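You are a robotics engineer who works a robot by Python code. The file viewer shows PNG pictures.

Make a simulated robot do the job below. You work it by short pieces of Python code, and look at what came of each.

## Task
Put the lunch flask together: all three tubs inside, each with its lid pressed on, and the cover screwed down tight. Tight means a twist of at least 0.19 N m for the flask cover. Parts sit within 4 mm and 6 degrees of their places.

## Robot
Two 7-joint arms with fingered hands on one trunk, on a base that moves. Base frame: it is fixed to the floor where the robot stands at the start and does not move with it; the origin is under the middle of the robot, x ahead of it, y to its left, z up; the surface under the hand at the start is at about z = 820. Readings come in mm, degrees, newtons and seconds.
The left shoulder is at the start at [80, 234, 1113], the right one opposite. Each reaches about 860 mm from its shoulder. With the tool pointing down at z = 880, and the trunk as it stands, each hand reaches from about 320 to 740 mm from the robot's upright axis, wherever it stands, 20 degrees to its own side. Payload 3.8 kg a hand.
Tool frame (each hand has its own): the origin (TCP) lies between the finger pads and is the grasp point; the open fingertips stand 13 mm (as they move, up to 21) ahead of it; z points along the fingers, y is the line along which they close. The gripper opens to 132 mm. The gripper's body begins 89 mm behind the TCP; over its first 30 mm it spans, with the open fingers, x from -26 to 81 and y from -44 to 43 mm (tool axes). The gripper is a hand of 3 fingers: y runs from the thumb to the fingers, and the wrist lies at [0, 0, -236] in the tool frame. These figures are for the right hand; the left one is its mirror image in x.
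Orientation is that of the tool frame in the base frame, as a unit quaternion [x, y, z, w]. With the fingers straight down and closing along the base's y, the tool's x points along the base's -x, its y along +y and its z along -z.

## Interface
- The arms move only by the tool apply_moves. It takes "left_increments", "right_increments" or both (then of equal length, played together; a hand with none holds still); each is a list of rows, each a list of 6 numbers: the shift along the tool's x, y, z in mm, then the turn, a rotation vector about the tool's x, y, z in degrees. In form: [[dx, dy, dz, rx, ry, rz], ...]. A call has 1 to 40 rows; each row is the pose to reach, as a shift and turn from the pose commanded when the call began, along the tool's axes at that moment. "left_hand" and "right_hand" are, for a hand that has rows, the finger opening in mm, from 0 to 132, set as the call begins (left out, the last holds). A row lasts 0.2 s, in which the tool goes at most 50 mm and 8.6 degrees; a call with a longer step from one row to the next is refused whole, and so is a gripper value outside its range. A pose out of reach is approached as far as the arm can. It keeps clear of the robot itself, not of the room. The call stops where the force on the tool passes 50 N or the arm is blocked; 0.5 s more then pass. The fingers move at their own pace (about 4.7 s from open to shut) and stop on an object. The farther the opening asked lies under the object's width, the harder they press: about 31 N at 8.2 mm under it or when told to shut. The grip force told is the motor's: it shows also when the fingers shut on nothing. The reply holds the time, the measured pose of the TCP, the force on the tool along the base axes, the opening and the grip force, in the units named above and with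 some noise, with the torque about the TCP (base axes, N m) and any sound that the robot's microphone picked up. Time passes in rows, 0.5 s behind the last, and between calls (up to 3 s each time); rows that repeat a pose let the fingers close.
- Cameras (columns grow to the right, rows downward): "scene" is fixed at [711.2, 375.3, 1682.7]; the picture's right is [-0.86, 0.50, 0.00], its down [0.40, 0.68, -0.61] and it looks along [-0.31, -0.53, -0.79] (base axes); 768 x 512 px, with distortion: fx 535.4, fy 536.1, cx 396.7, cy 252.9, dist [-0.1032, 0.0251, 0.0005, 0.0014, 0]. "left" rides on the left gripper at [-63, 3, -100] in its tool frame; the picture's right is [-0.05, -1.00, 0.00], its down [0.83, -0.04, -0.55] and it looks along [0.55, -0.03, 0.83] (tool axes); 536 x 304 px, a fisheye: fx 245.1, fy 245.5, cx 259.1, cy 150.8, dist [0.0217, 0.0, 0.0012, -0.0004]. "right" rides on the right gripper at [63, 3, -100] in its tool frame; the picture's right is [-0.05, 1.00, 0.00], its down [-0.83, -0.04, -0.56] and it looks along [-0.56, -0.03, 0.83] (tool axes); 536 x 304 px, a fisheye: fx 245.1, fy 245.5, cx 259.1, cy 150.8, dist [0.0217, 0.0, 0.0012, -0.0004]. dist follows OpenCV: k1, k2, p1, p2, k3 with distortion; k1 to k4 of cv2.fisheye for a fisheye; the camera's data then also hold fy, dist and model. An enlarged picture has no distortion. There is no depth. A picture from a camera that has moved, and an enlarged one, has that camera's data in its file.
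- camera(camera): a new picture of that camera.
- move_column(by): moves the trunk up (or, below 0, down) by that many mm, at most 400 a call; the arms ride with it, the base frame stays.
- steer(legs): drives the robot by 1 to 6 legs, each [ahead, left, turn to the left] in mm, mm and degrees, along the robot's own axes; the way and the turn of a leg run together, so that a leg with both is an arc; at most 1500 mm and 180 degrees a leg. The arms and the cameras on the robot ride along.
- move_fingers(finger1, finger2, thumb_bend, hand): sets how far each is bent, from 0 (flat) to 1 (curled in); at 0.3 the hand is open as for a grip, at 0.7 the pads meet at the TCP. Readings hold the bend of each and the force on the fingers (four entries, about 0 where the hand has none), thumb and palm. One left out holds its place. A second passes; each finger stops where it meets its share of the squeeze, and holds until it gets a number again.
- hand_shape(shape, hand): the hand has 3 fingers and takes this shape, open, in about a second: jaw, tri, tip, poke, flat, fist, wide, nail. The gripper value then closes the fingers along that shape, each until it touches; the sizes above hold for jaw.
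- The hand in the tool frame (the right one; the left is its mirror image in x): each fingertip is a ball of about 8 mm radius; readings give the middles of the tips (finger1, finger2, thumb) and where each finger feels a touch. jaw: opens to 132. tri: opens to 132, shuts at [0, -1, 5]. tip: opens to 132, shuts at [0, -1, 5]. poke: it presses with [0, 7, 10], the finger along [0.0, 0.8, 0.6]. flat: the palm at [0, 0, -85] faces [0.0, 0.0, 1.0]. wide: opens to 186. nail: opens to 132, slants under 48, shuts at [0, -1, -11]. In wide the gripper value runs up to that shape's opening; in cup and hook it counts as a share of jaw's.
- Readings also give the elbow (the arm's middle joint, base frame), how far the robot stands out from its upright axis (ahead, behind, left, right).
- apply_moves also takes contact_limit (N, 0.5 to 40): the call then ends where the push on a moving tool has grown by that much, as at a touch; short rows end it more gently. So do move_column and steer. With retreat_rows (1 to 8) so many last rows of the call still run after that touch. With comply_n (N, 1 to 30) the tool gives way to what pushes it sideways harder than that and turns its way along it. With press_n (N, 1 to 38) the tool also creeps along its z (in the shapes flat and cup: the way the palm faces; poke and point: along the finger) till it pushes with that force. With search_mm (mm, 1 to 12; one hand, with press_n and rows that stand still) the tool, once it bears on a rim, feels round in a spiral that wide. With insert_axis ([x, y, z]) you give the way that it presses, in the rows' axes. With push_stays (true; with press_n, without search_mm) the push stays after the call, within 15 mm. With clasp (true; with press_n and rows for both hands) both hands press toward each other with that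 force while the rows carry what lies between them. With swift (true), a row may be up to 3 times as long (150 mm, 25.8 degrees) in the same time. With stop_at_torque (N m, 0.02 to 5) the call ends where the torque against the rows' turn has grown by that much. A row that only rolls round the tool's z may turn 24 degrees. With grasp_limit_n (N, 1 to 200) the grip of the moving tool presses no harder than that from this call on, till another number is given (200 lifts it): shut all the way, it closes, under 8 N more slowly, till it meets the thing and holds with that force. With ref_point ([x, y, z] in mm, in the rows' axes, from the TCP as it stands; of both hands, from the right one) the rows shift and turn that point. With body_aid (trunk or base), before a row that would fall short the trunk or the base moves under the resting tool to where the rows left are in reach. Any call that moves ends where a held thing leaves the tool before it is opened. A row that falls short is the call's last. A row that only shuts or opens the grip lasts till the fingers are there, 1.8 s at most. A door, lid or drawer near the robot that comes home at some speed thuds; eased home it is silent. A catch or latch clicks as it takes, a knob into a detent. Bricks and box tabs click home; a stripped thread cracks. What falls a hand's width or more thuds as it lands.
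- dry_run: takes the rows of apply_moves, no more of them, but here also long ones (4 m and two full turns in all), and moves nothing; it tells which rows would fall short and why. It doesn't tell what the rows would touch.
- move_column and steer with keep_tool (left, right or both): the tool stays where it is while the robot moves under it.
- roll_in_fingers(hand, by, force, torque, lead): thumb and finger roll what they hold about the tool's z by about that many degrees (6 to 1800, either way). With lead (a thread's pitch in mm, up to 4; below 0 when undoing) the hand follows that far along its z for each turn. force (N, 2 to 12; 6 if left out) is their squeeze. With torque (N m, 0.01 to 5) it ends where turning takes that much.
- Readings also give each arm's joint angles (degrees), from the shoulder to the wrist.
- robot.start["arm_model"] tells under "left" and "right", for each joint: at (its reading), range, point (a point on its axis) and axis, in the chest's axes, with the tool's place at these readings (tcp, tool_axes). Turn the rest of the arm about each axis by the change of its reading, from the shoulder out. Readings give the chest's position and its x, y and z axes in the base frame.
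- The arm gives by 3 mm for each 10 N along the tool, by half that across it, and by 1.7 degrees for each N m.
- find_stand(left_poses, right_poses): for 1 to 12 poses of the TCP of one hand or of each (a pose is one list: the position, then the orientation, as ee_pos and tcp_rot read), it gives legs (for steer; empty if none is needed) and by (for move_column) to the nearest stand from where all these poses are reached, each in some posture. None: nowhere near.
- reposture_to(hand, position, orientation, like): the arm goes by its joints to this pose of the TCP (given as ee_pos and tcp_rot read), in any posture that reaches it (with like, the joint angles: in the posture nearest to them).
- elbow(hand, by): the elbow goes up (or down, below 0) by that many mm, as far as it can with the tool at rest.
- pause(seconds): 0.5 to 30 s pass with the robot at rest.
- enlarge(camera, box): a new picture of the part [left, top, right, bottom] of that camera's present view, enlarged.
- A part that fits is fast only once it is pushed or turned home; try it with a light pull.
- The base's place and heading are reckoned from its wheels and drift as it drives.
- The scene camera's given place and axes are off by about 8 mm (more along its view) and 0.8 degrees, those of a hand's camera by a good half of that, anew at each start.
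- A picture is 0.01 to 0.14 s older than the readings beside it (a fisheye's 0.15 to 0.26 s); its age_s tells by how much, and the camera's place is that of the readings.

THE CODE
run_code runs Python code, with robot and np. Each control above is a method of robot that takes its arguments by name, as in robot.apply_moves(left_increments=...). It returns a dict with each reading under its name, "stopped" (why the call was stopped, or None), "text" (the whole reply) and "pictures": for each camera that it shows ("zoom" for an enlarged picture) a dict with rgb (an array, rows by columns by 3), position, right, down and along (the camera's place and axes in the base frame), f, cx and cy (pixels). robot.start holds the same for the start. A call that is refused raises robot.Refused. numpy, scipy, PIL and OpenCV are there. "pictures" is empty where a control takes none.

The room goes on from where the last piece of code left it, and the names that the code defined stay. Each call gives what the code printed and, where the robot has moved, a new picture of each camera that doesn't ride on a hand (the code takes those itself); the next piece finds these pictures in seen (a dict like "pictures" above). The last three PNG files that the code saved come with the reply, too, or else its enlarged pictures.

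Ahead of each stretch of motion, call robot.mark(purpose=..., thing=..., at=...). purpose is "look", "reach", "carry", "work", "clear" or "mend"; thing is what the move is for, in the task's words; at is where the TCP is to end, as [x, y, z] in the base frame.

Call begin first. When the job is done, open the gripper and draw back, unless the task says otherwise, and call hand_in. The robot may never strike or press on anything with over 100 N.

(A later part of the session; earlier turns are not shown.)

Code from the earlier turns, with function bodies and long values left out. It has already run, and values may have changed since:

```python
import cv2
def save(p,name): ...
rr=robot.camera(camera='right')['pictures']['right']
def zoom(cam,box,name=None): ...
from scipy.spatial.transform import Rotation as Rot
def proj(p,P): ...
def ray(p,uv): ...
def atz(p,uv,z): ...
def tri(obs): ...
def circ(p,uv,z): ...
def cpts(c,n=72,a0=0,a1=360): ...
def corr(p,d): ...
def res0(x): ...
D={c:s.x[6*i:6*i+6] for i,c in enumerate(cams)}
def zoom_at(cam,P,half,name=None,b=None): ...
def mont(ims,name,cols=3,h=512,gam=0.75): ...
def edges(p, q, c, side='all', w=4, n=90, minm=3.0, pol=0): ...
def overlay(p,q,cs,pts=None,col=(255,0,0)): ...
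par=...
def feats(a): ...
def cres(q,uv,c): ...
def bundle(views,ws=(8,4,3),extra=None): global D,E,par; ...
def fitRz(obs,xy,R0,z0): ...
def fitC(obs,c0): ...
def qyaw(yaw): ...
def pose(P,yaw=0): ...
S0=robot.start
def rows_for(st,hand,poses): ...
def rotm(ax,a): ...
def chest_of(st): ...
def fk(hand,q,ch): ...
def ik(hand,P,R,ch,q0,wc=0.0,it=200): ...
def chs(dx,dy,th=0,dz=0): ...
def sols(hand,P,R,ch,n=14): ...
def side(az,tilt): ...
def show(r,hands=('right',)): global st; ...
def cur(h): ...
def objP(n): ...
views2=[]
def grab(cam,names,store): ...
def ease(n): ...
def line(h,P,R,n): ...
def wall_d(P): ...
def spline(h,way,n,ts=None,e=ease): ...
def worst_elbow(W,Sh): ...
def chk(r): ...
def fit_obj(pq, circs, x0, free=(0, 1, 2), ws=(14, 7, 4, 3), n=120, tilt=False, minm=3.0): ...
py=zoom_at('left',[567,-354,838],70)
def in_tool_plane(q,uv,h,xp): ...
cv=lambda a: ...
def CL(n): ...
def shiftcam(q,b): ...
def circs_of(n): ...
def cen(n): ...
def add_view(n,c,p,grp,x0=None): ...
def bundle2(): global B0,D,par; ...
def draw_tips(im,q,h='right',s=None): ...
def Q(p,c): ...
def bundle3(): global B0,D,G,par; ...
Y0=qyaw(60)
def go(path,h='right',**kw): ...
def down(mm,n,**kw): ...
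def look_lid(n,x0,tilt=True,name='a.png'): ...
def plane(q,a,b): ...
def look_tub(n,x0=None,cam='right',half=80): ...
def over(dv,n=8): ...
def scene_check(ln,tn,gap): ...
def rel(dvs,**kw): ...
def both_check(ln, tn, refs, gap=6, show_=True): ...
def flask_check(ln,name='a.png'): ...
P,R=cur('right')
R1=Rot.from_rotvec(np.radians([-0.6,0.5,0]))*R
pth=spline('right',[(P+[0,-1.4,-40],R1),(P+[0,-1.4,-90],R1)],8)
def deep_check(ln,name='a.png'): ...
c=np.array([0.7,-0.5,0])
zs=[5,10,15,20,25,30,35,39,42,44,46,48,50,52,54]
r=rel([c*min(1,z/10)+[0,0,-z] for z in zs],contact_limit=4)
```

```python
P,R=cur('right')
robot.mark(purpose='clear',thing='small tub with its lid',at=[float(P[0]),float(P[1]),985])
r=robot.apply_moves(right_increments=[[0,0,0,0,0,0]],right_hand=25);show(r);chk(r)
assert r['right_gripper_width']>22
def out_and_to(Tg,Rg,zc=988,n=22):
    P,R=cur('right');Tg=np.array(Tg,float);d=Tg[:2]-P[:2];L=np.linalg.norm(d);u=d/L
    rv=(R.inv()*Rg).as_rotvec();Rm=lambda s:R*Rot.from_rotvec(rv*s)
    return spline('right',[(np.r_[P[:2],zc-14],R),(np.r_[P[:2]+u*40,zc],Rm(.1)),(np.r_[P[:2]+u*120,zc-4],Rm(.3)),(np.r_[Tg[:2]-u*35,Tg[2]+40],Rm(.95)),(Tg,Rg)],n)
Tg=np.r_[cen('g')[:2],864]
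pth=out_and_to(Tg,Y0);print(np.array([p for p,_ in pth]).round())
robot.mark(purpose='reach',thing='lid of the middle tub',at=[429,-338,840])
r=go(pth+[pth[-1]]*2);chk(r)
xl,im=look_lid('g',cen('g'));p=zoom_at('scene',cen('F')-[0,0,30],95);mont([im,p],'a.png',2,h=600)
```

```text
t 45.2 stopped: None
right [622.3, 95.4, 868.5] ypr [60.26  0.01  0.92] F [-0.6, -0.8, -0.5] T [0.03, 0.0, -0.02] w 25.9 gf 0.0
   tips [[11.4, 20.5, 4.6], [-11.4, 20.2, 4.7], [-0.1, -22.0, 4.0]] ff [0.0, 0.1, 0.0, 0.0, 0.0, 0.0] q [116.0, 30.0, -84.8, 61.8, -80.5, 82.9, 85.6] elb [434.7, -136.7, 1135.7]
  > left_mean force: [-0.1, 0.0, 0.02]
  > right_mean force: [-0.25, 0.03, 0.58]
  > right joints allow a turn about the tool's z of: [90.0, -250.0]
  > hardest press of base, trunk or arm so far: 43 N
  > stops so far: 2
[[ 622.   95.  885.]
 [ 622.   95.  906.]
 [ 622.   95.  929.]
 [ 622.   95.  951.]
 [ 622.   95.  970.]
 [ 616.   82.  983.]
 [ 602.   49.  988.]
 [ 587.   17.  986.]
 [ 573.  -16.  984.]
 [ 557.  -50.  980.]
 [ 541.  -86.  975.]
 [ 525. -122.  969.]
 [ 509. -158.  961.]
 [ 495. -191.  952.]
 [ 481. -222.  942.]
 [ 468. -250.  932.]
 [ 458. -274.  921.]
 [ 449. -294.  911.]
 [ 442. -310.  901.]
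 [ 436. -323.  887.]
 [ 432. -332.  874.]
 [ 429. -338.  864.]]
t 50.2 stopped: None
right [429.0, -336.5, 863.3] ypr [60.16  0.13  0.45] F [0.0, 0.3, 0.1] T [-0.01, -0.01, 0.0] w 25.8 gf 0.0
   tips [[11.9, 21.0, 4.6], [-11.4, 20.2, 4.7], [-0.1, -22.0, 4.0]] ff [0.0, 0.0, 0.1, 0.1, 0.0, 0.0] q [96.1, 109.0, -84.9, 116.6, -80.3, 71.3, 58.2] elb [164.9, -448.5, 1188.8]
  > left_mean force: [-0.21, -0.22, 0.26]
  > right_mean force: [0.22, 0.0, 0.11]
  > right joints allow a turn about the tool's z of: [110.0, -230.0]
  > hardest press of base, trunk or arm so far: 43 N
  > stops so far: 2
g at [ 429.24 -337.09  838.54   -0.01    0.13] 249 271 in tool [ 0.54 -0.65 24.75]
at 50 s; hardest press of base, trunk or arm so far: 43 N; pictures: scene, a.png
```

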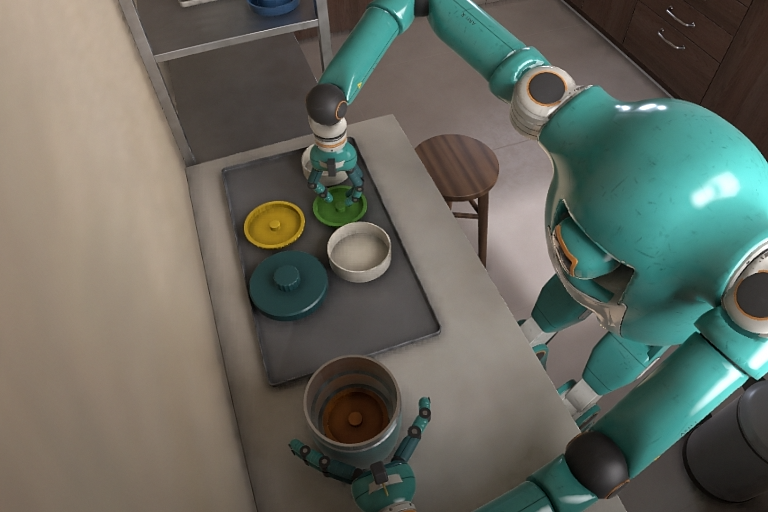

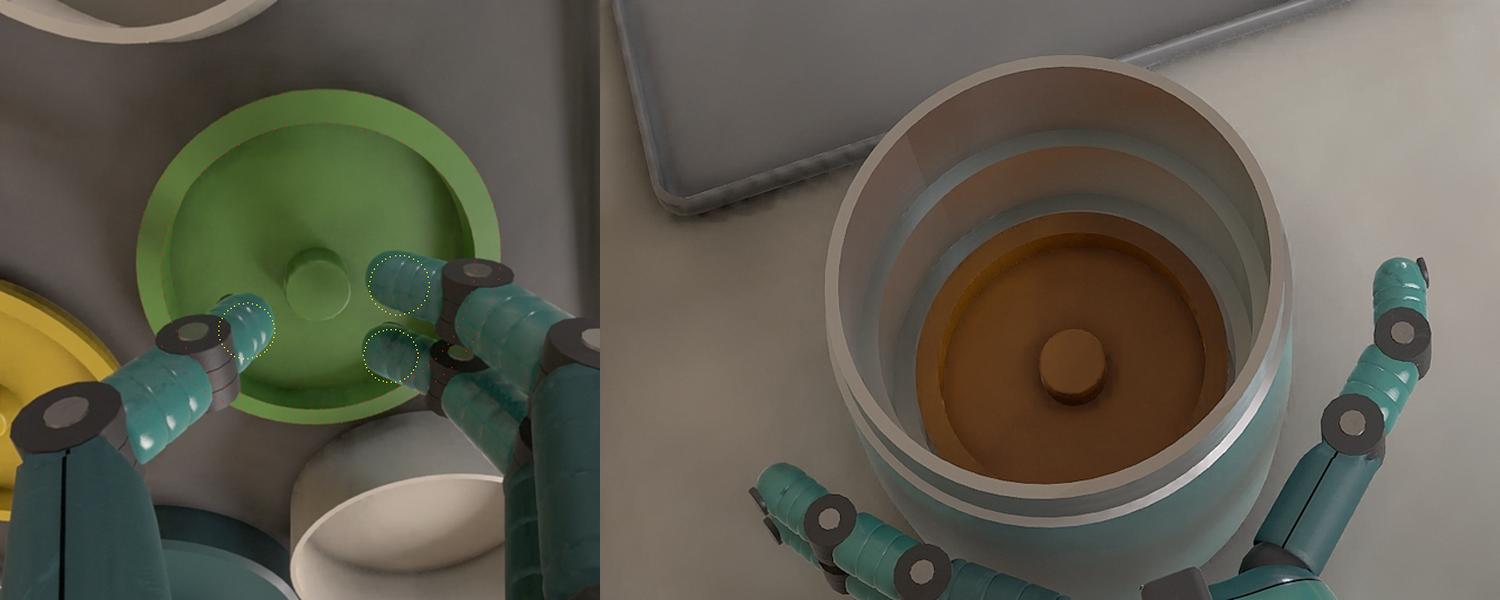

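```python
Rs=Rot.from_quat(S0['right_tcp_rot']).inv()
MOUNT={k_:Rs.apply(rr[k_]) for k_ in ('right','down','along')};MOUNT['position']=np.array([63,3,-100.])
def tcam(p):
    q=dict(p);q.update(MOUNT);return corr(q,D['right'])
def lid_in_tool(n,x0):
    p=zoom('right',[110,0,410,270])
    x,ni,nt,ims=fit_obj([(p,tcam(p))],[(0,par[n+'R'],'all',0),(0,par['orr' if n=='o' else n+'r'],'all',1)],x0,tilt=True,n=180,ws=(10,7,4,3))
    print(n,'in tool',x,ni,nt);return x,ims[0]
xg,im=lid_in_tool('g',[0.5,-0.6,24.7])
def take_knob(xg):
    cx,cy=xg[0]-0.3,xg[1]-0.6;zt=xg[2]-1.3
    zs=list(np.linspace(0,zt-3,6)[1:])+list(zt-3+np.arange(1,7)*1.1)
    rows=[[float(cx*min(1,z/8)),float(cy*min(1,z/8)),float(z),0,0,0] for z in zs]
    r=robot.apply_moves(right_increments=rows,contact_limit=2.5,right_hand=30);show(r);return r
r=take_knob(xg)
xg,im=lid_in_tool('g',[0.3,0.6,1.3])
if abs(xg[0])<2.5 and abs(xg[1])<3 and xg[2]<2.5:
    r=robot.apply_moves(right_increments=[[0,0,0,0,0,0]]*2,right_hand=0,grasp_limit_n=16,press_n=3);show(r)
    xg,im=lid_in_tool('g',xg)
mont([im],'a.png',1,h=640)
```

```text
g in tool [-0.22 -0.46 24.73  0.13  0.13] 246 290
t 52.5 stopped: stopped in row 9 (right hand): the force on the tool changed by as much as was asked; the commanded pose now lies on the row's line, as far along as the tool got
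right [431.9, -338.5, 842.0] ypr [60.16  0.07  0.36] F [-0.1, 1.1, 0.6] T [-0.02, 0.01, 0.01] w 30.8 gf 0.1
   tips [[11.7, 23.2, 4.4], [-12.5, 22.6, 5.0], [0.1, -24.2, 4.7]] ff [0.1, 0.0, 0.0, 0.1, 0.5, 0.0] q [93.7, 107.4, -86.0, 115.9, -82.1, 68.1, 58.6] elb [173.2, -447.6, 1186.2]
  > right_touch: [-, -, [4.5, -27.1, 14.2]]
  > right joints allow a turn about the tool's z of: [110.0, -230.0]
  > hardest press of base, trunk or arm so far: 43 N
  > stops so far: 2
  > stopped in row 9 (right hand): the force on the tool changed by as much as was asked; the commanded pose now lies on the row's line, as far along as the tool got
g in tool [0.16 2.08 2.23 0.07 0.1 ] 266 292
t 54.1 stopped: None
right [432.0, -338.3, 841.7] ypr [60.16  0.07  0.36] F [0.8, -0.7, 2.0] T [0.01, -0.01, 0.04] w 13.2 gf 15.7
   tips [[12.2, 12.6, 5.4], [-12.0, 15.8, 5.2], [0.5, -13.1, 4.3]] ff [6.0, 7.9, 0.0, 0.0, 15.5, 0.0] q [93.6, 107.3, -86.0, 115.9, -82.1, 68.1, 58.6] elb [173.2, -447.6, 1186.2]
  > left_mean force: [-0.16, -0.18, -0.02]
  > right_mean force: [1.05, -0.07, 1.64]
  > right_touch: [[6.7, 9.8, 5.3], [-7.7, 11.8, 5.0], [0.4, -7.8, 5.2]]
  > right joints allow a turn about the tool's z of: [110.0, -230.0]
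  > hardest press of base, trunk or arm so far: 43 N
  > stops so far: 2
g in tool [0.28 2.5  2.07 0.05 0.12] 278 294
at 54 s; hardest press of base, trunk or arm so far: 43 N; pictures: scene, a.png
```

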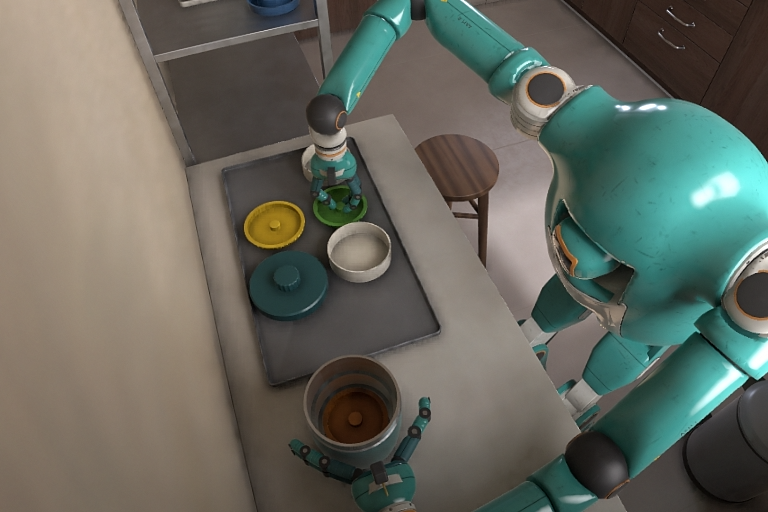

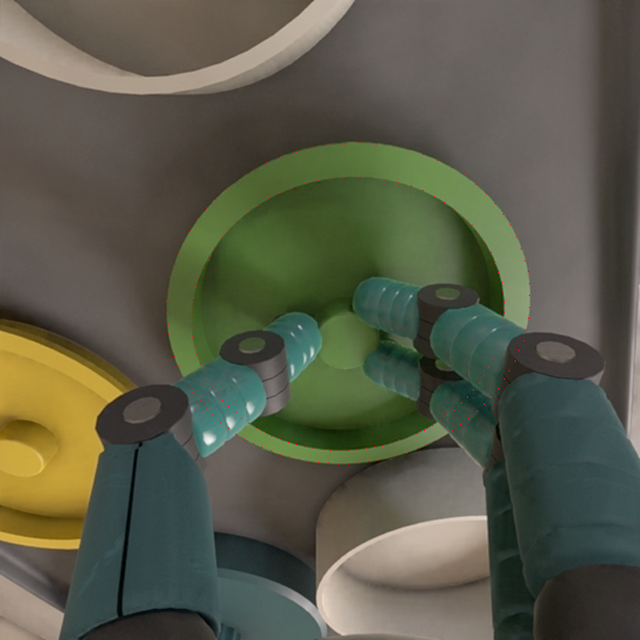

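```python
def hop(dv,n=14):
    P,R=cur('right');dv=np.array(dv,float);h=dv[2]
    return spline('right',[(P+[0,0,h-8],R),(P+np.r_[dv[:2]*0.15,h+10],R),(P+np.r_[dv[:2]*0.8,h+10],R),(P+dv,R)],n)
robot.mark(purpose='carry',thing='lid of the middle tub',at=[399,-465,864])
pth=hop(cen('M')-cen('g')+[0.4,0,19]);r=go(pth+[pth[-1]]*3);chk(r)
def both_check(ln,tn,refs):
    ph=zoom('right',[110,0,410,270]);qh=dict(Q(ph,'right'));P,R=cur('right')
    offs=[]
    for n in refs:
        p=zoom_at('right',cen(n)-[0,0,8],75);x,ni,nt,_=fit_obj([(p,Q(p,'right'))],circs_of(n),cen(n),n=180,ws=(20,10,5,3));offs.append(x[:3]-cen(n));print(' ref',n,offs[-1],ni,nt)
    off=np.mean(offs,0) if offs else np.array([0,0,1.5]);qh['position']=qh['position']-off
    cl=[(0,par[ln+'R'],'far',0),(0,par['orr' if ln=='o' else ln+'r'],'all',1)]
    x0,ni,nt,im0=fit_obj([(ph,qh)],[(0,par[ln+'R'],'all',0),cl[1]],P-off+R.apply([0.3,2,2]),tilt=True,n=180,ws=(10,7,4,3));print('lid(hand)',x0,ni,nt)
    p=zoom_at('scene',cen(tn)-[0,0,5],72);q=Q(p,'scene')
    xs,ni,nt,im1=fit_obj([(p,q)],cl,x0,free=(0,1),n=180,ws=(16,8,5,3));print('lid(scene, z of hand)',xs,ni,nt)
    xt,ni,nt,im2=fit_obj([(p,q)],[circs_of(tn)[2]],cen(tn),free=(0,1),n=180,ws=(10,6,3));print('tub(scene)',xt[:3],ni,nt)
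    print('lid-tub: hand',x0[:3]-xt[:3],'scene',xs[:3]-xt[:3])
    mont([im0[0],np.maximum(im1[0],im2[0])],'a.png',2,h=620)
    return x0,xs,xt
x0,xs,xt=both_check('g','M','yB')
```

```text
t 55.2 stopped: stopped in row 4 (right hand): the held thing left the tool; the commanded pose is now the measured one
right [429.7, -339.2, 875.1] ypr [60.16  0.07  0.36] F [-0.1, -0.5, 0.2] T [-0.01, 0.01, 0.0] w 0.0 gf 0.2
   tips [[12.1, 6.8, 5.8], [-11.7, 7.1, 5.5], [0.4, -5.0, 2.8]] ff [0.0, 0.1, 0.0, 0.1, 0.1, 0.0] q [95.9, 109.5, -82.7, 116.1, -79.2, 73.2, 57.4] elb [162.0, -452.2, 1190.7]
  > right joints allow a turn about the tool's z of: [110.0, -230.0]
  > hardest press of base, trunk or arm so far: 43 N
  > stops so far: 2
  > stopped in row 4 (right hand): the held thing left the tool; the commanded pose is now the measured one
Traceback (most recent call last):
  File "code47", line 6, in <module>
    pth=hop(cen('M')-cen('g')+[0.4,0,19]);r=go(pth+[pth[-1]]*3);chk(r)
                                                                ~~~^^^
  File "code21", line 8, in chk
    if r['stopped']: raise RuntimeError('stopped: '+str(r['stopped']))
                     ^^^^^^^^^^^^^^^^^^^^^^^^^^^^^^^^^^^^^^^^^^^^^^^^^
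RuntimeError: stopped: stopped in row 4 (right hand): the held thing left the tool; the commanded pose is now the measured one
at 55 s; hardest press of base, trunk or arm so far: 43 N; pictures: scene
```

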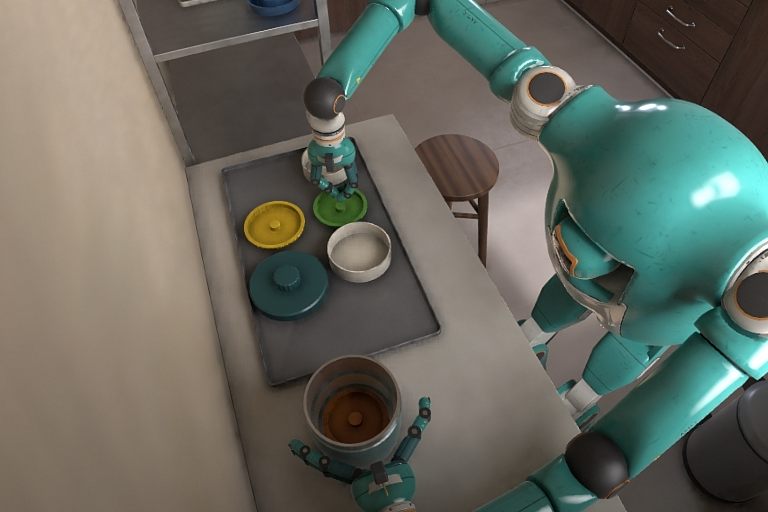

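```python
xg,im=lid_in_tool('g',[0,1,35])
p=zoom_at('scene',cen('g'),80);x,ni,nt,ims=fit_obj([(p,Q(p,'scene'))],circs_of('g'),cen('g'),free=(0,1),n=180);print(x,ni,nt,cen('g'))
pk=zoom('right',[225,70,305,160])
mont([im,pk,ims[0]],'a.png',2,h=620)
for n,pp,cam in (('y',py,'left'),('o',[v for v in views2 if v[0]=='o' and v[1]=='left'][-1][2],'left')):
    xx,ni,nt,_=fit_obj([(pp,Q(pp,cam))],circs_of(n),cen(n),n=180,ws=(20,10,5,3));print(n,xx,ni,nt)
    u=proj(Q(pp,cam),xx[:3]-[0,0,6])[0].astype(int);q=dict(Q(pp,cam));s_=8
    crop=cv2.resize(pp['rgb'][u[1]-55:u[1]+55,u[0]-55:u[0]+55],None,fx=s_,fy=s_,interpolation=cv2.INTER_CUBIC)
    for dz,R_ in((-1,11),(-12,11)):
        for w in proj(q,cpts([xx[0],xx[1],xx[2]+dz,R_],48)): cv2.circle(crop,tuple(int(v) for v in (w-u+55.5)*s_),1,(255,0,0),-1)
    mont([crop],n+'.png',1,h=700)
```

```text
g in tool [-0.05  2.15 28.58  0.04  0.15] 243 280
[ 429.15 -337.41  837.64    0.      0.  ] 209 226 [ 429.16 -338.23  837.64]
y [ 566.43 -363.03  839.49    0.      0.  ] 216 277
o [462.41 -58.24 837.91   0.     0.  ] 268 279
at 55 s; hardest press of base, trunk or arm so far: 43 N; pictures: a.png, y.png, o.png
```

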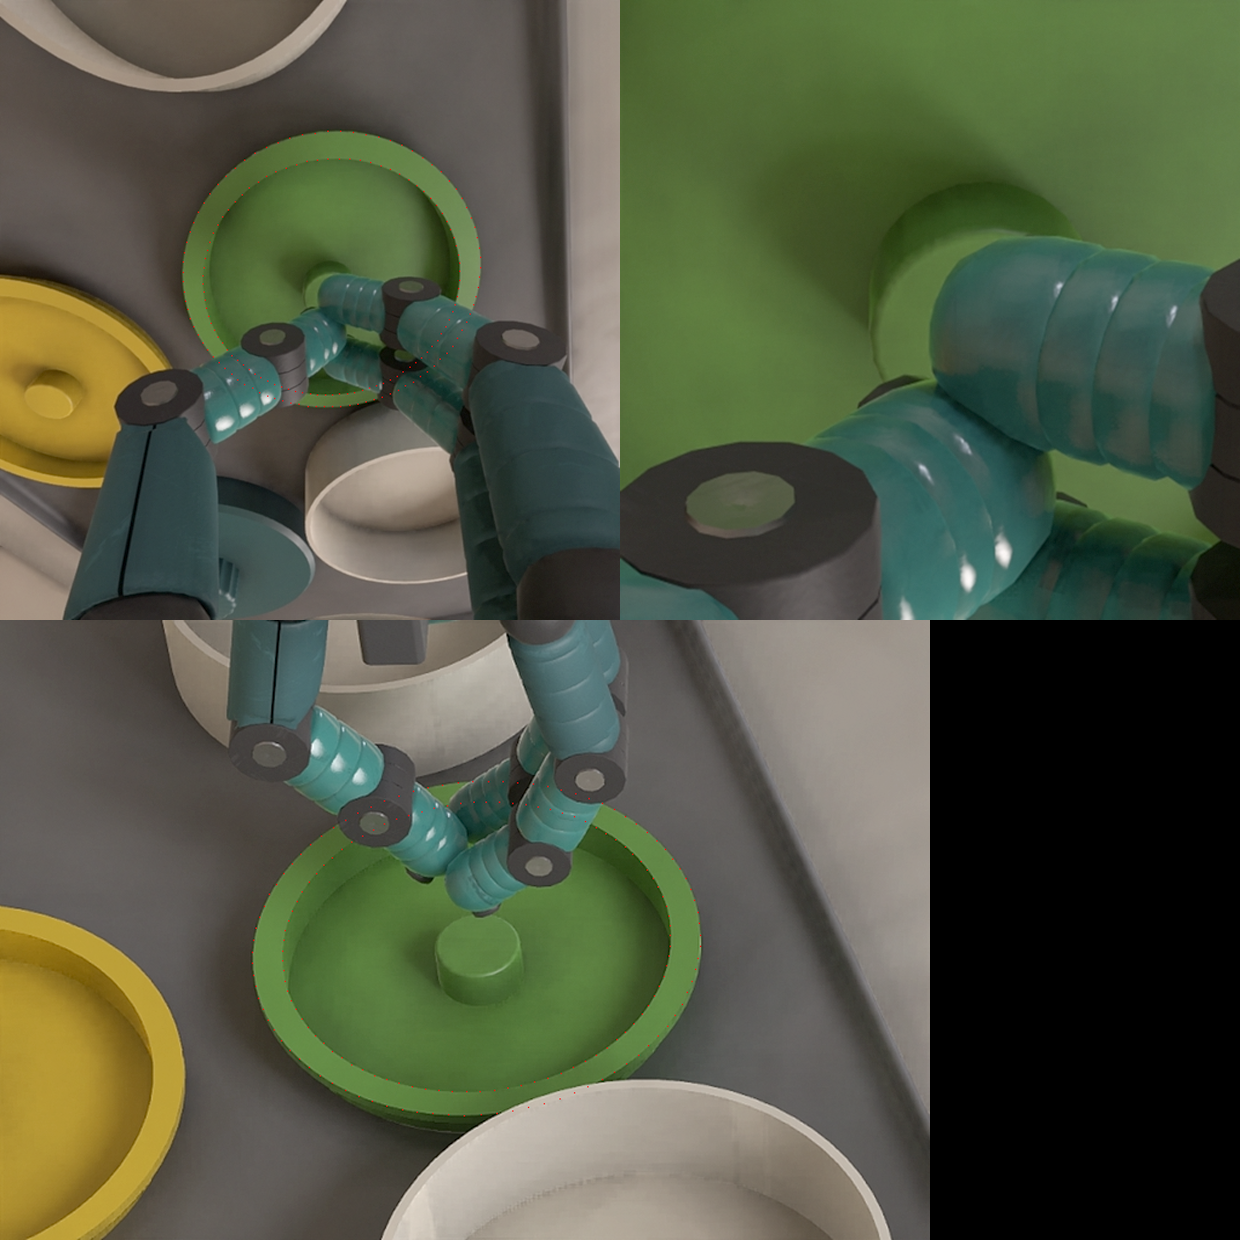

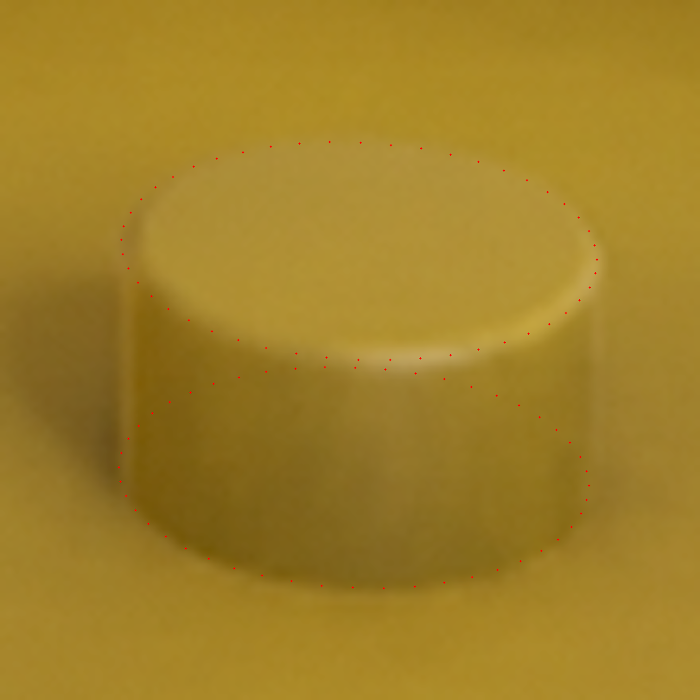

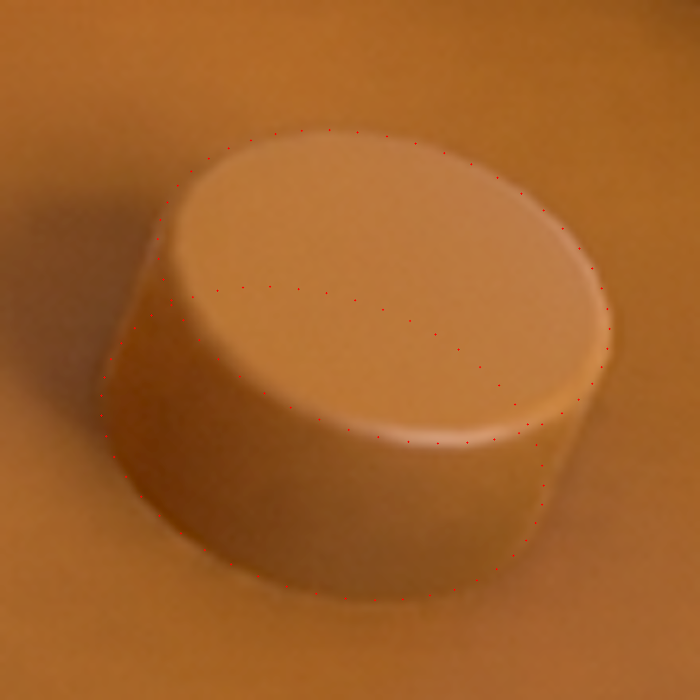

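```python
robot.mark(purpose='mend',thing='lid of the middle tub',at=[430,-338,840])
rows=[[-1.2*s,0.6*s,21*s,0,0,0] for s in ease(7)]
r=robot.apply_moves(right_increments=rows+[rows[-1]],right_hand=28);show(r);chk(r)
xg,im=lid_in_tool('g',[0,1,14])
cx,cy=xg[0]-0.2,xg[1]-0.4;zt=xg[2]-1.8
zs=list(np.linspace(0,zt-2,4)[1:])+list(zt-2+np.arange(1,7)*1.2)
r=robot.apply_moves(right_increments=[[float(cx*min(1,z/6)),float(cy*min(1,z/6)),float(z),0,0,0] for z in zs],contact_limit=3);show(r)
r=robot.apply_moves(right_increments=[[0,0,0,0,0,0]]*2,press_n=7);show(r)
xg,im=lid_in_tool('g',[0.3,0.6,1.3]);mont([im],'a.png',1,h=640)
```

```text
t 57.1 stopped: None
right [430.6, -338.1, 852.8] ypr [60.16  0.07  0.36] F [-0.7, -0.2, 0.3] T [0.02, -0.01, -0.01] w 27.1 gf 0.0
   tips [[11.7, 22.2, 4.6], [-11.6, 22.4, 5.4], [0.1, -23.1, 3.8]] ff [0.0, 0.1, 0.0, 0.1, 0.1, 0.0] q [93.6, 108.2, -83.8, 116.1, -80.9, 70.0, 58.2] elb [168.7, -448.3, 1186.0]
  > right joints allow a turn about the tool's z of: [110.0, -230.0]
  > hardest press of base, trunk or arm so far: 43 N
  > stops so far: 2
g in tool [-0.38  2.57 15.95  0.15  0.08] 259 295
t 58.8 stopped: stopped in row 6 (right hand): the force on the tool changed by as much as was asked; the commanded pose now lies on the row's line, as far along as the tool got
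right [428.3, -336.7, 842.3] ypr [60.16  0.13  0.45] F [0.3, 0.1, 0.9] T [-0.04, 0.03, 0.0] w 27.2 gf 0.1
   tips [[12.0, 21.8, 5.6], [-11.6, 22.4, 5.4], [0.1, -23.1, 3.8]] ff [0.3, 0.0, 0.0, 0.0, 0.1, 0.0] q [92.2, 107.4, -84.4, 116.5, -82.2, 68.2, 59.1] elb [173.3, -449.1, 1182.8]
  > right_touch: [[14.9, 20.7, 15.6], -, -]
  > right joints allow a turn about the tool's z of: [110.0, -230.0]
  > hardest press of base, trunk or arm so far: 43 N
  > stops so far: 2
  > stopped in row 6 (right hand): the force on the tool changed by as much as was asked; the commanded pose now lies on the row's line, as far along as the tool got
t 59.3 stopped: None
right [428.4, -336.6, 842.0] ypr [60.16 -0.08  0.31] F [-0.9, -0.6, 6.2] T [-0.07, 0.05, 0.0] w 27.7 gf 0.0
   tips [[12.0, 21.8, 5.6], [-11.6, 22.4, 5.4], [0.1, -23.1, 3.8]] ff [3.4, 0.6, 0.0, 0.1, 2.4, 0.1] q [92.1, 107.4, -84.4, 116.4, -82.3, 68.1, 59.2] elb [173.3, -449.1, 1182.8]
  > left_mean force: [-0.13, -0.17, 0.09]
  > right_mean force: [-0.52, -0.12, 3.97]
  > right_touch: [[13.0, 20.7, 14.0], [-9.0, 21.0, 14.9], [2.6, -26.1, 14.1]]
  > right joints allow a turn about the tool's z of: [110.0, -230.0]
  > hardest press of base, trunk or arm so far: 43 N
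  > stops so far: 2
g in tool [1.14 0.1  2.47 0.16 0.11] 267 294
at 59 s; hardest press of base, trunk or arm so far: 43 N; pictures: scene, a.png
```

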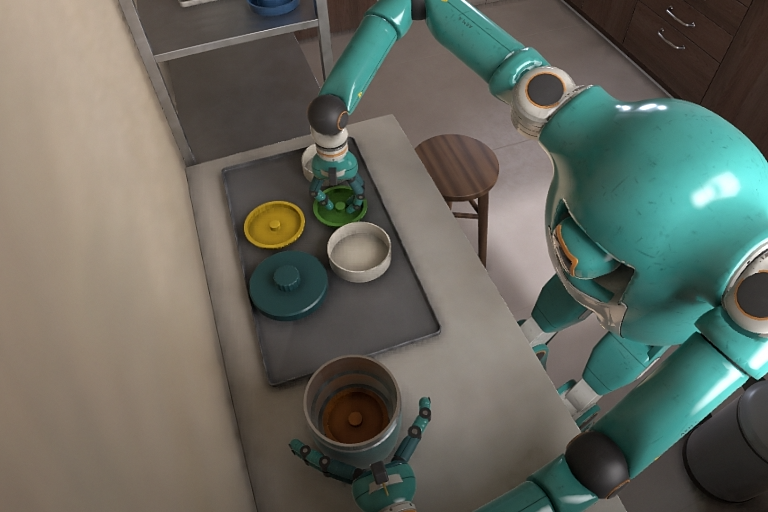

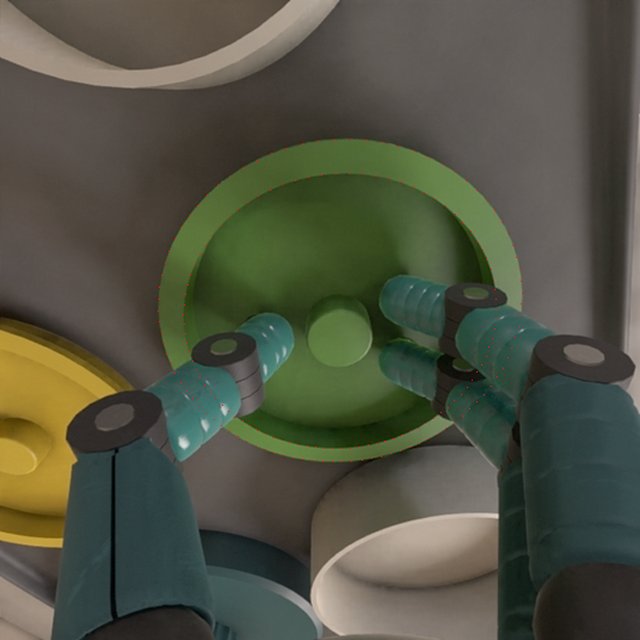

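```python
r=robot.apply_moves(right_increments=[[0,0,0,0,0,0]]*4,right_hand=0,grasp_limit_n=11,press_n=7);show(r)
xg,im=lid_in_tool('g',xg)
p=zoom_at('scene',cen('g')+[0,0,5],55)
mont([im,p],'a.png',2,h=600)
```

```text
t 61.1 stopped: None
right [429.9, -335.2, 841.3] ypr [60.1  -0.34  0.33] F [1.0, -0.1, 6.3] T [0.01, -0.04, -0.04] w 13.7 gf 10.7
   tips [[12.7, 13.6, 4.2], [-11.9, 14.2, 5.1], [0.0, -14.9, 4.0]] ff [6.0, 6.5, 0.0, 0.0, 13.8, 0.0] q [92.1, 107.4, -84.4, 116.5, -82.4, 67.9, 59.2] elb [173.3, -449.1, 1182.8]
  > left_mean force: [0.09, 0.21, -0.03]
  > right_mean force: [0.67, -0.43, 5.91]
  > right_touch: [[9.3, 10.0, 8.6], [-8.5, 10.4, 6.6], [1.1, -11.4, 7.4]]
  > right joints allow a turn about the tool's z of: [110.0, -230.0]
  > hardest press of base, trunk or arm so far: 43 N
  > stops so far: 2
g in tool [ 1.58  0.99  1.92 -0.1   0.19] 278 298
at 61 s; hardest press of base, trunk or arm so far: 43 N; pictures: scene, a.png
```

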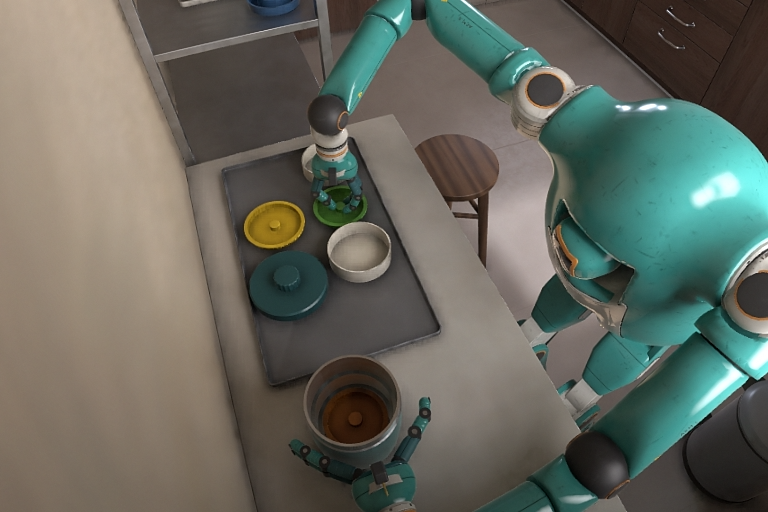

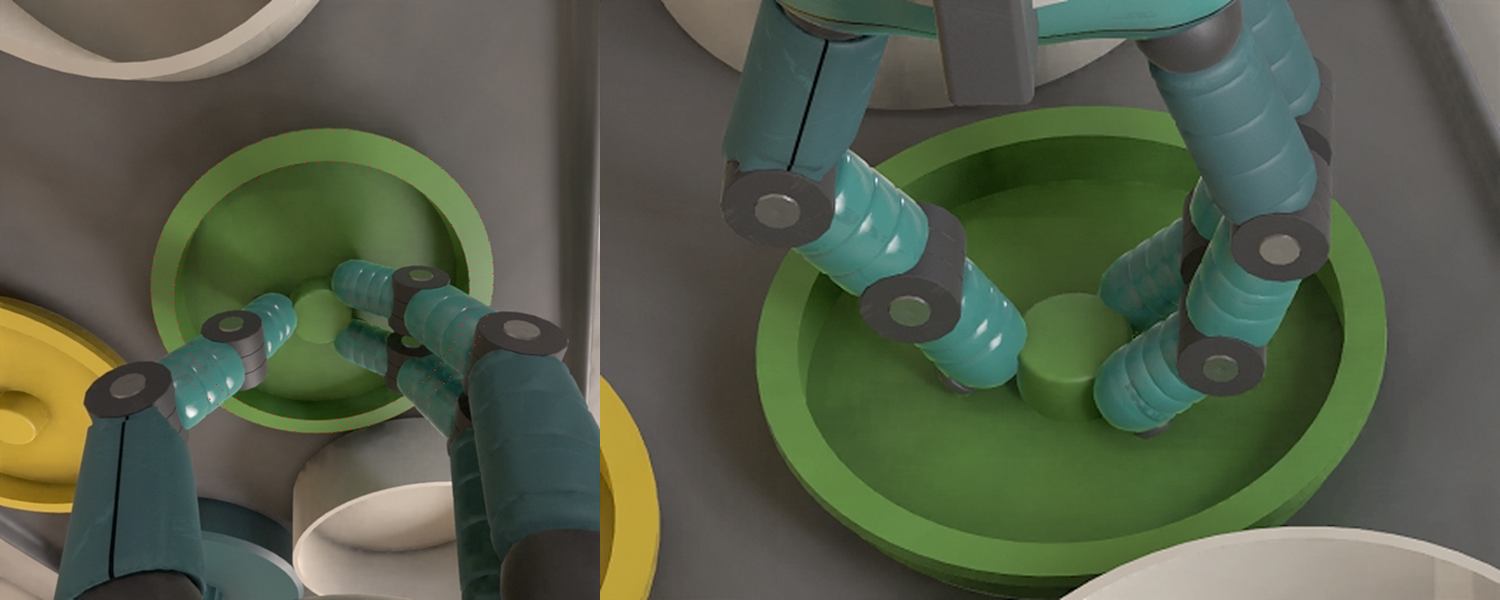

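```python
robot.mark(purpose='carry',thing='lid of the middle tub',at=[398,-464,864])
r=rel([[0,0,z] for z in (2,4.5,8,13,19,25)]);chk(r)
xg,im=lid_in_tool('g',xg);mont([im],'a.png',1,h=600)
```

```text
t 62.6 stopped: None
right [429.5, -335.5, 861.7] ypr [60.16 -0.03  0.41] F [0.2, 0.4, 0.3] T [-0.04, 0.0, -0.02] w 13.5 gf 10.8
   tips [[12.7, 13.6, 4.2], [-11.9, 14.2, 5.1], [0.0, -14.9, 4.0]] ff [4.5, 5.2, 0.0, 0.1, 10.1, 0.0] q [93.5, 108.6, -82.3, 116.6, -80.3, 71.3, 58.5] elb [171.9, -448.2, 1191.3]
  > right_touch: [[7.0, 9.3, 5.0], [-8.3, 9.3, 6.2], [-0.1, -10.1, 6.0]]
  > right joints allow a turn about the tool's z of: [110.0, -230.0]
  > hardest press of base, trunk or arm so far: 43 N
  > stops so far: 2
g in tool [ 1.58  1.12  2.09  0.22 -0.01] 278 297
at 63 s; hardest press of base, trunk or arm so far: 43 N; pictures: scene, a.png
```

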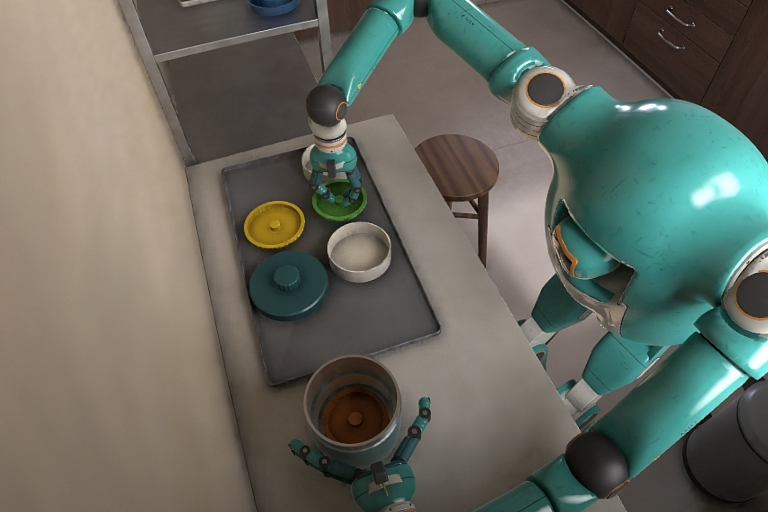

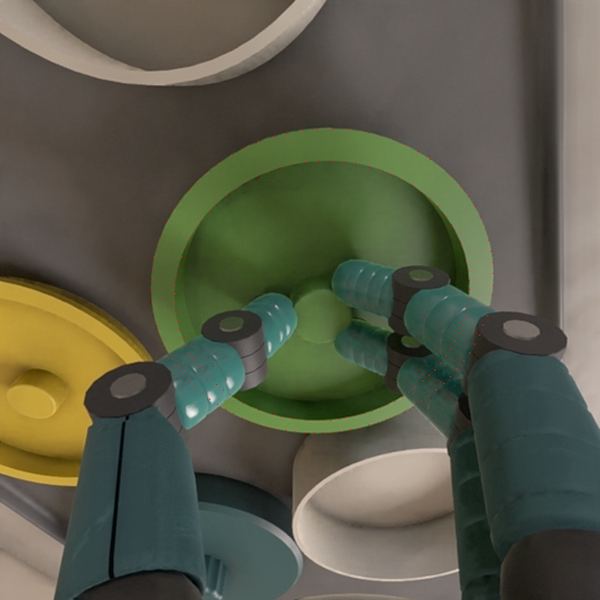

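```python
def both_check(ln,tn,refs):
    ph=zoom('right',[110,0,410,270]);qh=dict(Q(ph,'right'));P,R=cur('right')
    offs=[]
    for n in refs:
        p=zoom_at('right',cen(n)-[0,0,8],75);x,ni,nt,_=fit_obj([(p,Q(p,'right'))],circs_of(n),cen(n),n=180,ws=(20,10,5,3));offs.append(x[:3]-cen(n));print(' ref',n,offs[-1],ni,nt)
    off=np.mean(offs,0) if offs else np.array([0,0,1.5]);qh['position']=qh['position']-off
    cl=[(0,par[ln+'R'],'far',0),(0,par['orr' if ln=='o' else ln+'r'],'all',1)]
    x0,ni,nt,im0=fit_obj([(ph,qh)],[(0,par[ln+'R'],'all',0),cl[1]],P-off+R.apply([1,1,2]),tilt=True,n=180,ws=(10,7,4,3));print('lid(hand)',x0,ni,nt)
    p=zoom_at('scene',cen(tn)-[0,0,5],72);q=Q(p,'scene')
    xs,ni,nt,im1=fit_obj([(p,q)],cl,x0,free=(0,1),n=180,ws=(16,8,5,3));print('lid(scene, z of hand)',xs,ni,nt)
    xt,ni,nt,im2=fit_obj([(p,q)],[circs_of(tn)[2]],cen(tn),free=(0,1),n=180,ws=(10,6,3));print('tub(scene)',xt[:3],ni,nt)
    print('lid-tub: hand',x0[:3]-xt[:3],'scene',xs[:3]-xt[:3])
    mont([im0[0],np.maximum(im1[0],im2[0])],'a.png',2,h=620)
    return x0,xs,xt
P,R=cur('right')
xl,_=look_lid('g',P+R.apply(xg[:3]));xt,_=look_tub('M');dv=xt[:3]-xl[:3];print('hand',dv,'model',cen('M')[:2]-[429.15-1,-337.41+0.2])
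dv[:2]=(dv[:2]+cen('M')[:2]-[428.2,-337.2])/2;dv[2]=841.3+(par['Mz']-par['lz'])+18.5-P[2]
pth=spline('right',[(P+[0,0,dv[2]-6],R),(P+np.r_[dv[:2]*0.15,dv[2]+8],R),(P+np.r_[dv[:2]*0.8,dv[2]+8],R),(P+dv,R)],12)
r=go(pth+[pth[-1]]*3);chk(r)
x0,xs,xt=both_check('g','M','yB')
```

```text
g at [ 428.02 -337.69  860.91    0.15   -0.08] 279 293 in tool [2.64 0.19 0.77]
M right at [ 397.83 -464.95  864.98] 62 62
hand [ -30.19 -127.26    4.07] model [ -30.83 -127.89]
t 65.7 stopped: None
right [399.2, -463.4, 882.1] ypr [60.16  0.13  0.45] F [0.1, -0.6, -0.2] T [0.02, -0.02, 0.04] w 13.5 gf 11.4
   tips [[12.7, 13.6, 4.2], [-11.9, 14.2, 5.1], [0.0, -14.9, 4.0]] ff [4.6, 5.2, 0.1, 0.0, 10.1, 0.0] q [88.6, 118.7, -83.7, 102.4, -72.0, 70.7, 32.0] elb [115.5, -447.1, 1209.9]
  > left_mean force: [0.08, 0.1, 0.26]
  > right_mean force: [0.07, 0.33, -0.69]
  > right_touch: [[6.7, 10.2, 4.9], [-8.6, 9.5, 5.4], [0.0, -9.9, 5.2]]
  > right joints allow a turn about the tool's z of: [140.0, -200.0]
  > hardest press of base, trunk or arm so far: 43 N
  > stops so far: 2
 ref y [0.98 1.78 2.64] 116 121
 ref B [0.68 1.4  2.7 ] 101 114
lid(hand) [ 398.35 -465.83  878.02    0.21    0.02] 267 294
lid(scene, z of hand) [ 397.1  -466.01  878.02    0.21    0.02] 214 230
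tub(scene) [ 397.27 -465.03  858.88] 80 80
lid-tub: hand [ 1.07 -0.8  19.14] scene [-0.18 -0.98 19.14]
at 66 s; hardest press of base, trunk or arm so far: 43 N; pictures: scene, a.png
```

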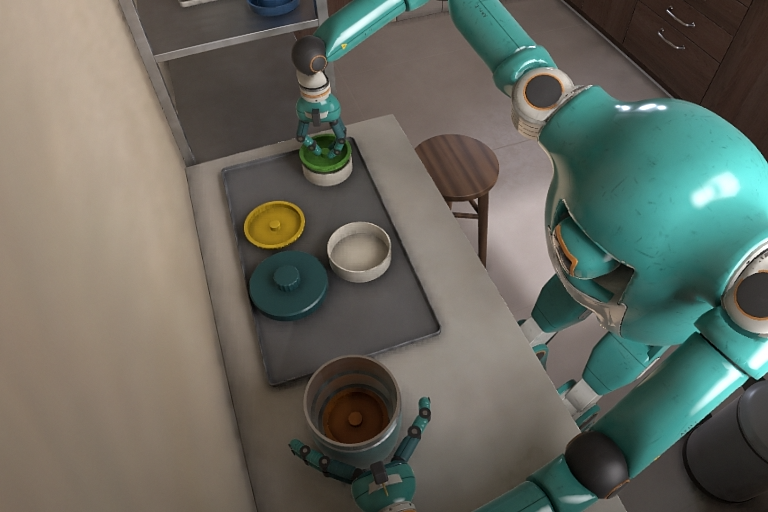

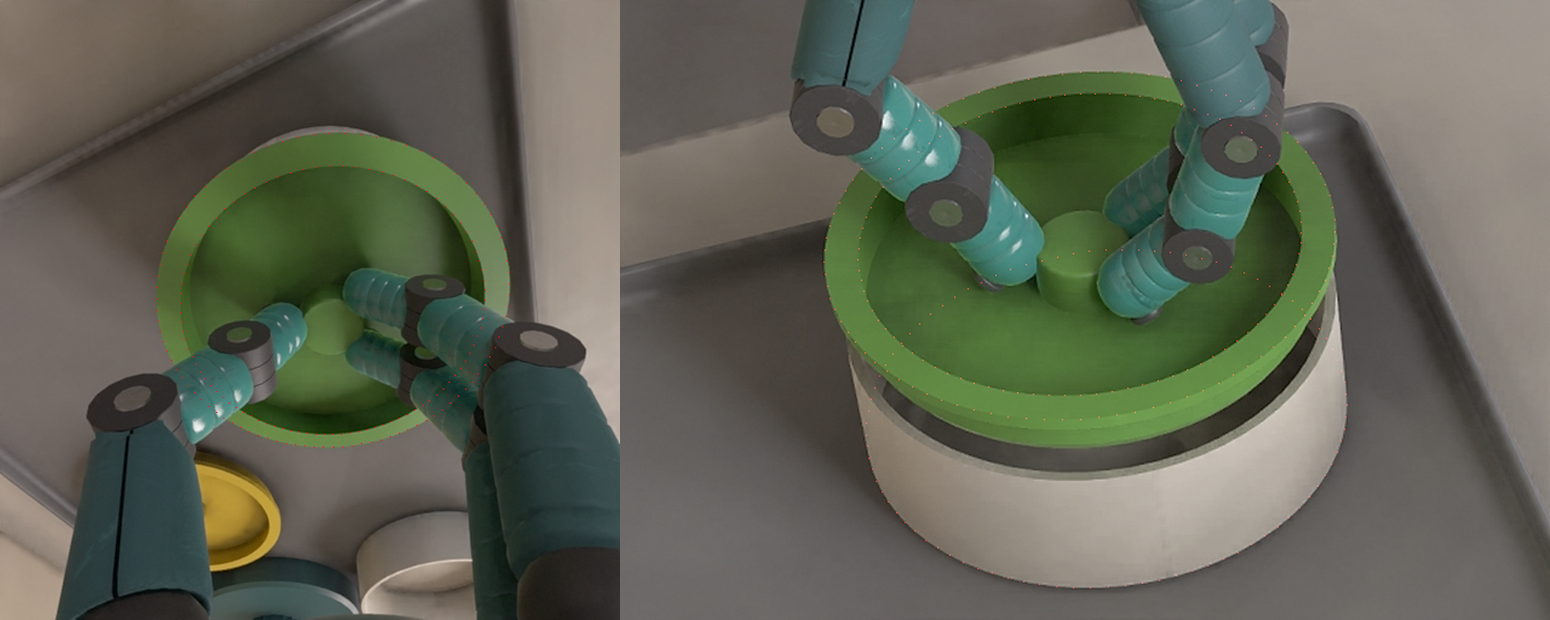

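```python
c=np.array([0.1,1.0,0])
r=rel([c*min(1,z/3)+[0,0,-z] for z in (2,4.5,7,9.5,11.5,13,14.5)],contact_limit=4)
x0,xs,xt=both_check('g','M','yB')
if np.hypot(*x0[3:5])<2 and np.hypot(*(xs[:2]-xt[:2]))<1.5 and x0[2]-xt[2]<10:
    robot.mark(purpose='work',thing='lid of the middle tub',at=[399,-463,865])
    r=robot.apply_moves(right_increments=[[0,0,0,0,0,0]]*8,press_n=22);show(r)
    x0,xs,xt=both_check('g','M','yB');xg,im=lid_in_tool('g',xg)
```

```text
t 67.4 stopped: None
right [399.9, -462.8, 867.0] ypr [60.16  0.13  0.45] F [-0.7, 0.1, -0.2] T [-0.01, -0.02, -0.03] w 13.5 gf 11.5
   tips [[12.7, 13.6, 4.2], [-11.9, 14.2, 5.1], [0.0, -14.9, 4.0]] ff [4.5, 5.2, 0.1, 0.0, 10.1, 0.0] q [87.4, 117.9, -84.8, 102.4, -72.4, 68.3, 32.2] elb [119.0, -447.3, 1205.8]
  > right_touch: [[7.6, 9.6, 5.4], [-7.6, 9.9, 5.6], [0.5, -10.7, 4.5]]
  > right joints allow a turn about the tool's z of: [140.0, -200.0]
  > hardest press of base, trunk or arm so far: 43 N
  > stops so far: 2
 ref y [-1.76  0.69  1.39] 113 131
 ref B [-0.85  1.76  0.64] 90 92
lid(hand) [ 398.79 -464.8   865.17    0.24   -0.06] 260 290
lid(scene, z of hand) [ 398.16 -464.11  865.17    0.24   -0.06] 212 230
tub(scene) [ 397.37 -465.03  858.88] 80 80
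lid-tub: hand [1.42 0.23 6.29] scene [0.79 0.92 6.29]
t 69.2 stopped: None
right [398.9, -463.7, 864.3] ypr [60.16 -0.4   0.23] F [-2.5, -0.7, 21.3] T [-0.08, -0.04, 0.04] w 15.7 gf 10.8
   tips [[12.1, 13.5, 4.4], [-11.9, 14.2, 5.1], [0.0, -14.8, 3.1]] ff [8.7, 11.6, 0.0, 0.0, 22.6, 0.0] q [86.8, 117.7, -84.9, 102.4, -72.7, 67.1, 32.4] elb [119.5, -447.1, 1204.5]
  > left_mean force: [-0.2, 0.02, 0.13]
  > right_mean force: [-2.52, -0.62, 17.05]
  > right_touch: [[8.8, 11.0, 7.3], [-9.4, 10.0, 9.3], [1.0, -12.4, 9.5]]
  > right joints allow a turn about the tool's z of: [140.0, -200.0]
  > heard: snap
  > hardest press of base, trunk or arm so far: 43 N
  > stops so far: 2
 ref y [-4.12 -2.83  5.15] 98 141
 ref B [-1.25  0.85  2.5 ] 79 83
lid(hand) [ 400.04 -463.2   860.18    0.05    0.13] 249 285
lid(scene, z of hand) [ 397.14 -466.64  860.18    0.05    0.13] 210 226
tub(scene) [ 397.77 -464.85  858.88] 80 80
lid-tub: hand [2.27 1.64 1.3 ] scene [-0.63 -1.79  1.3 ]
g in tool [ 1.6   1.48  1.4  -0.5   0.2 ] 250 288
at 69 s; hardest press of base, trunk or arm so far: 43 N; pictures: scene, a.png
```

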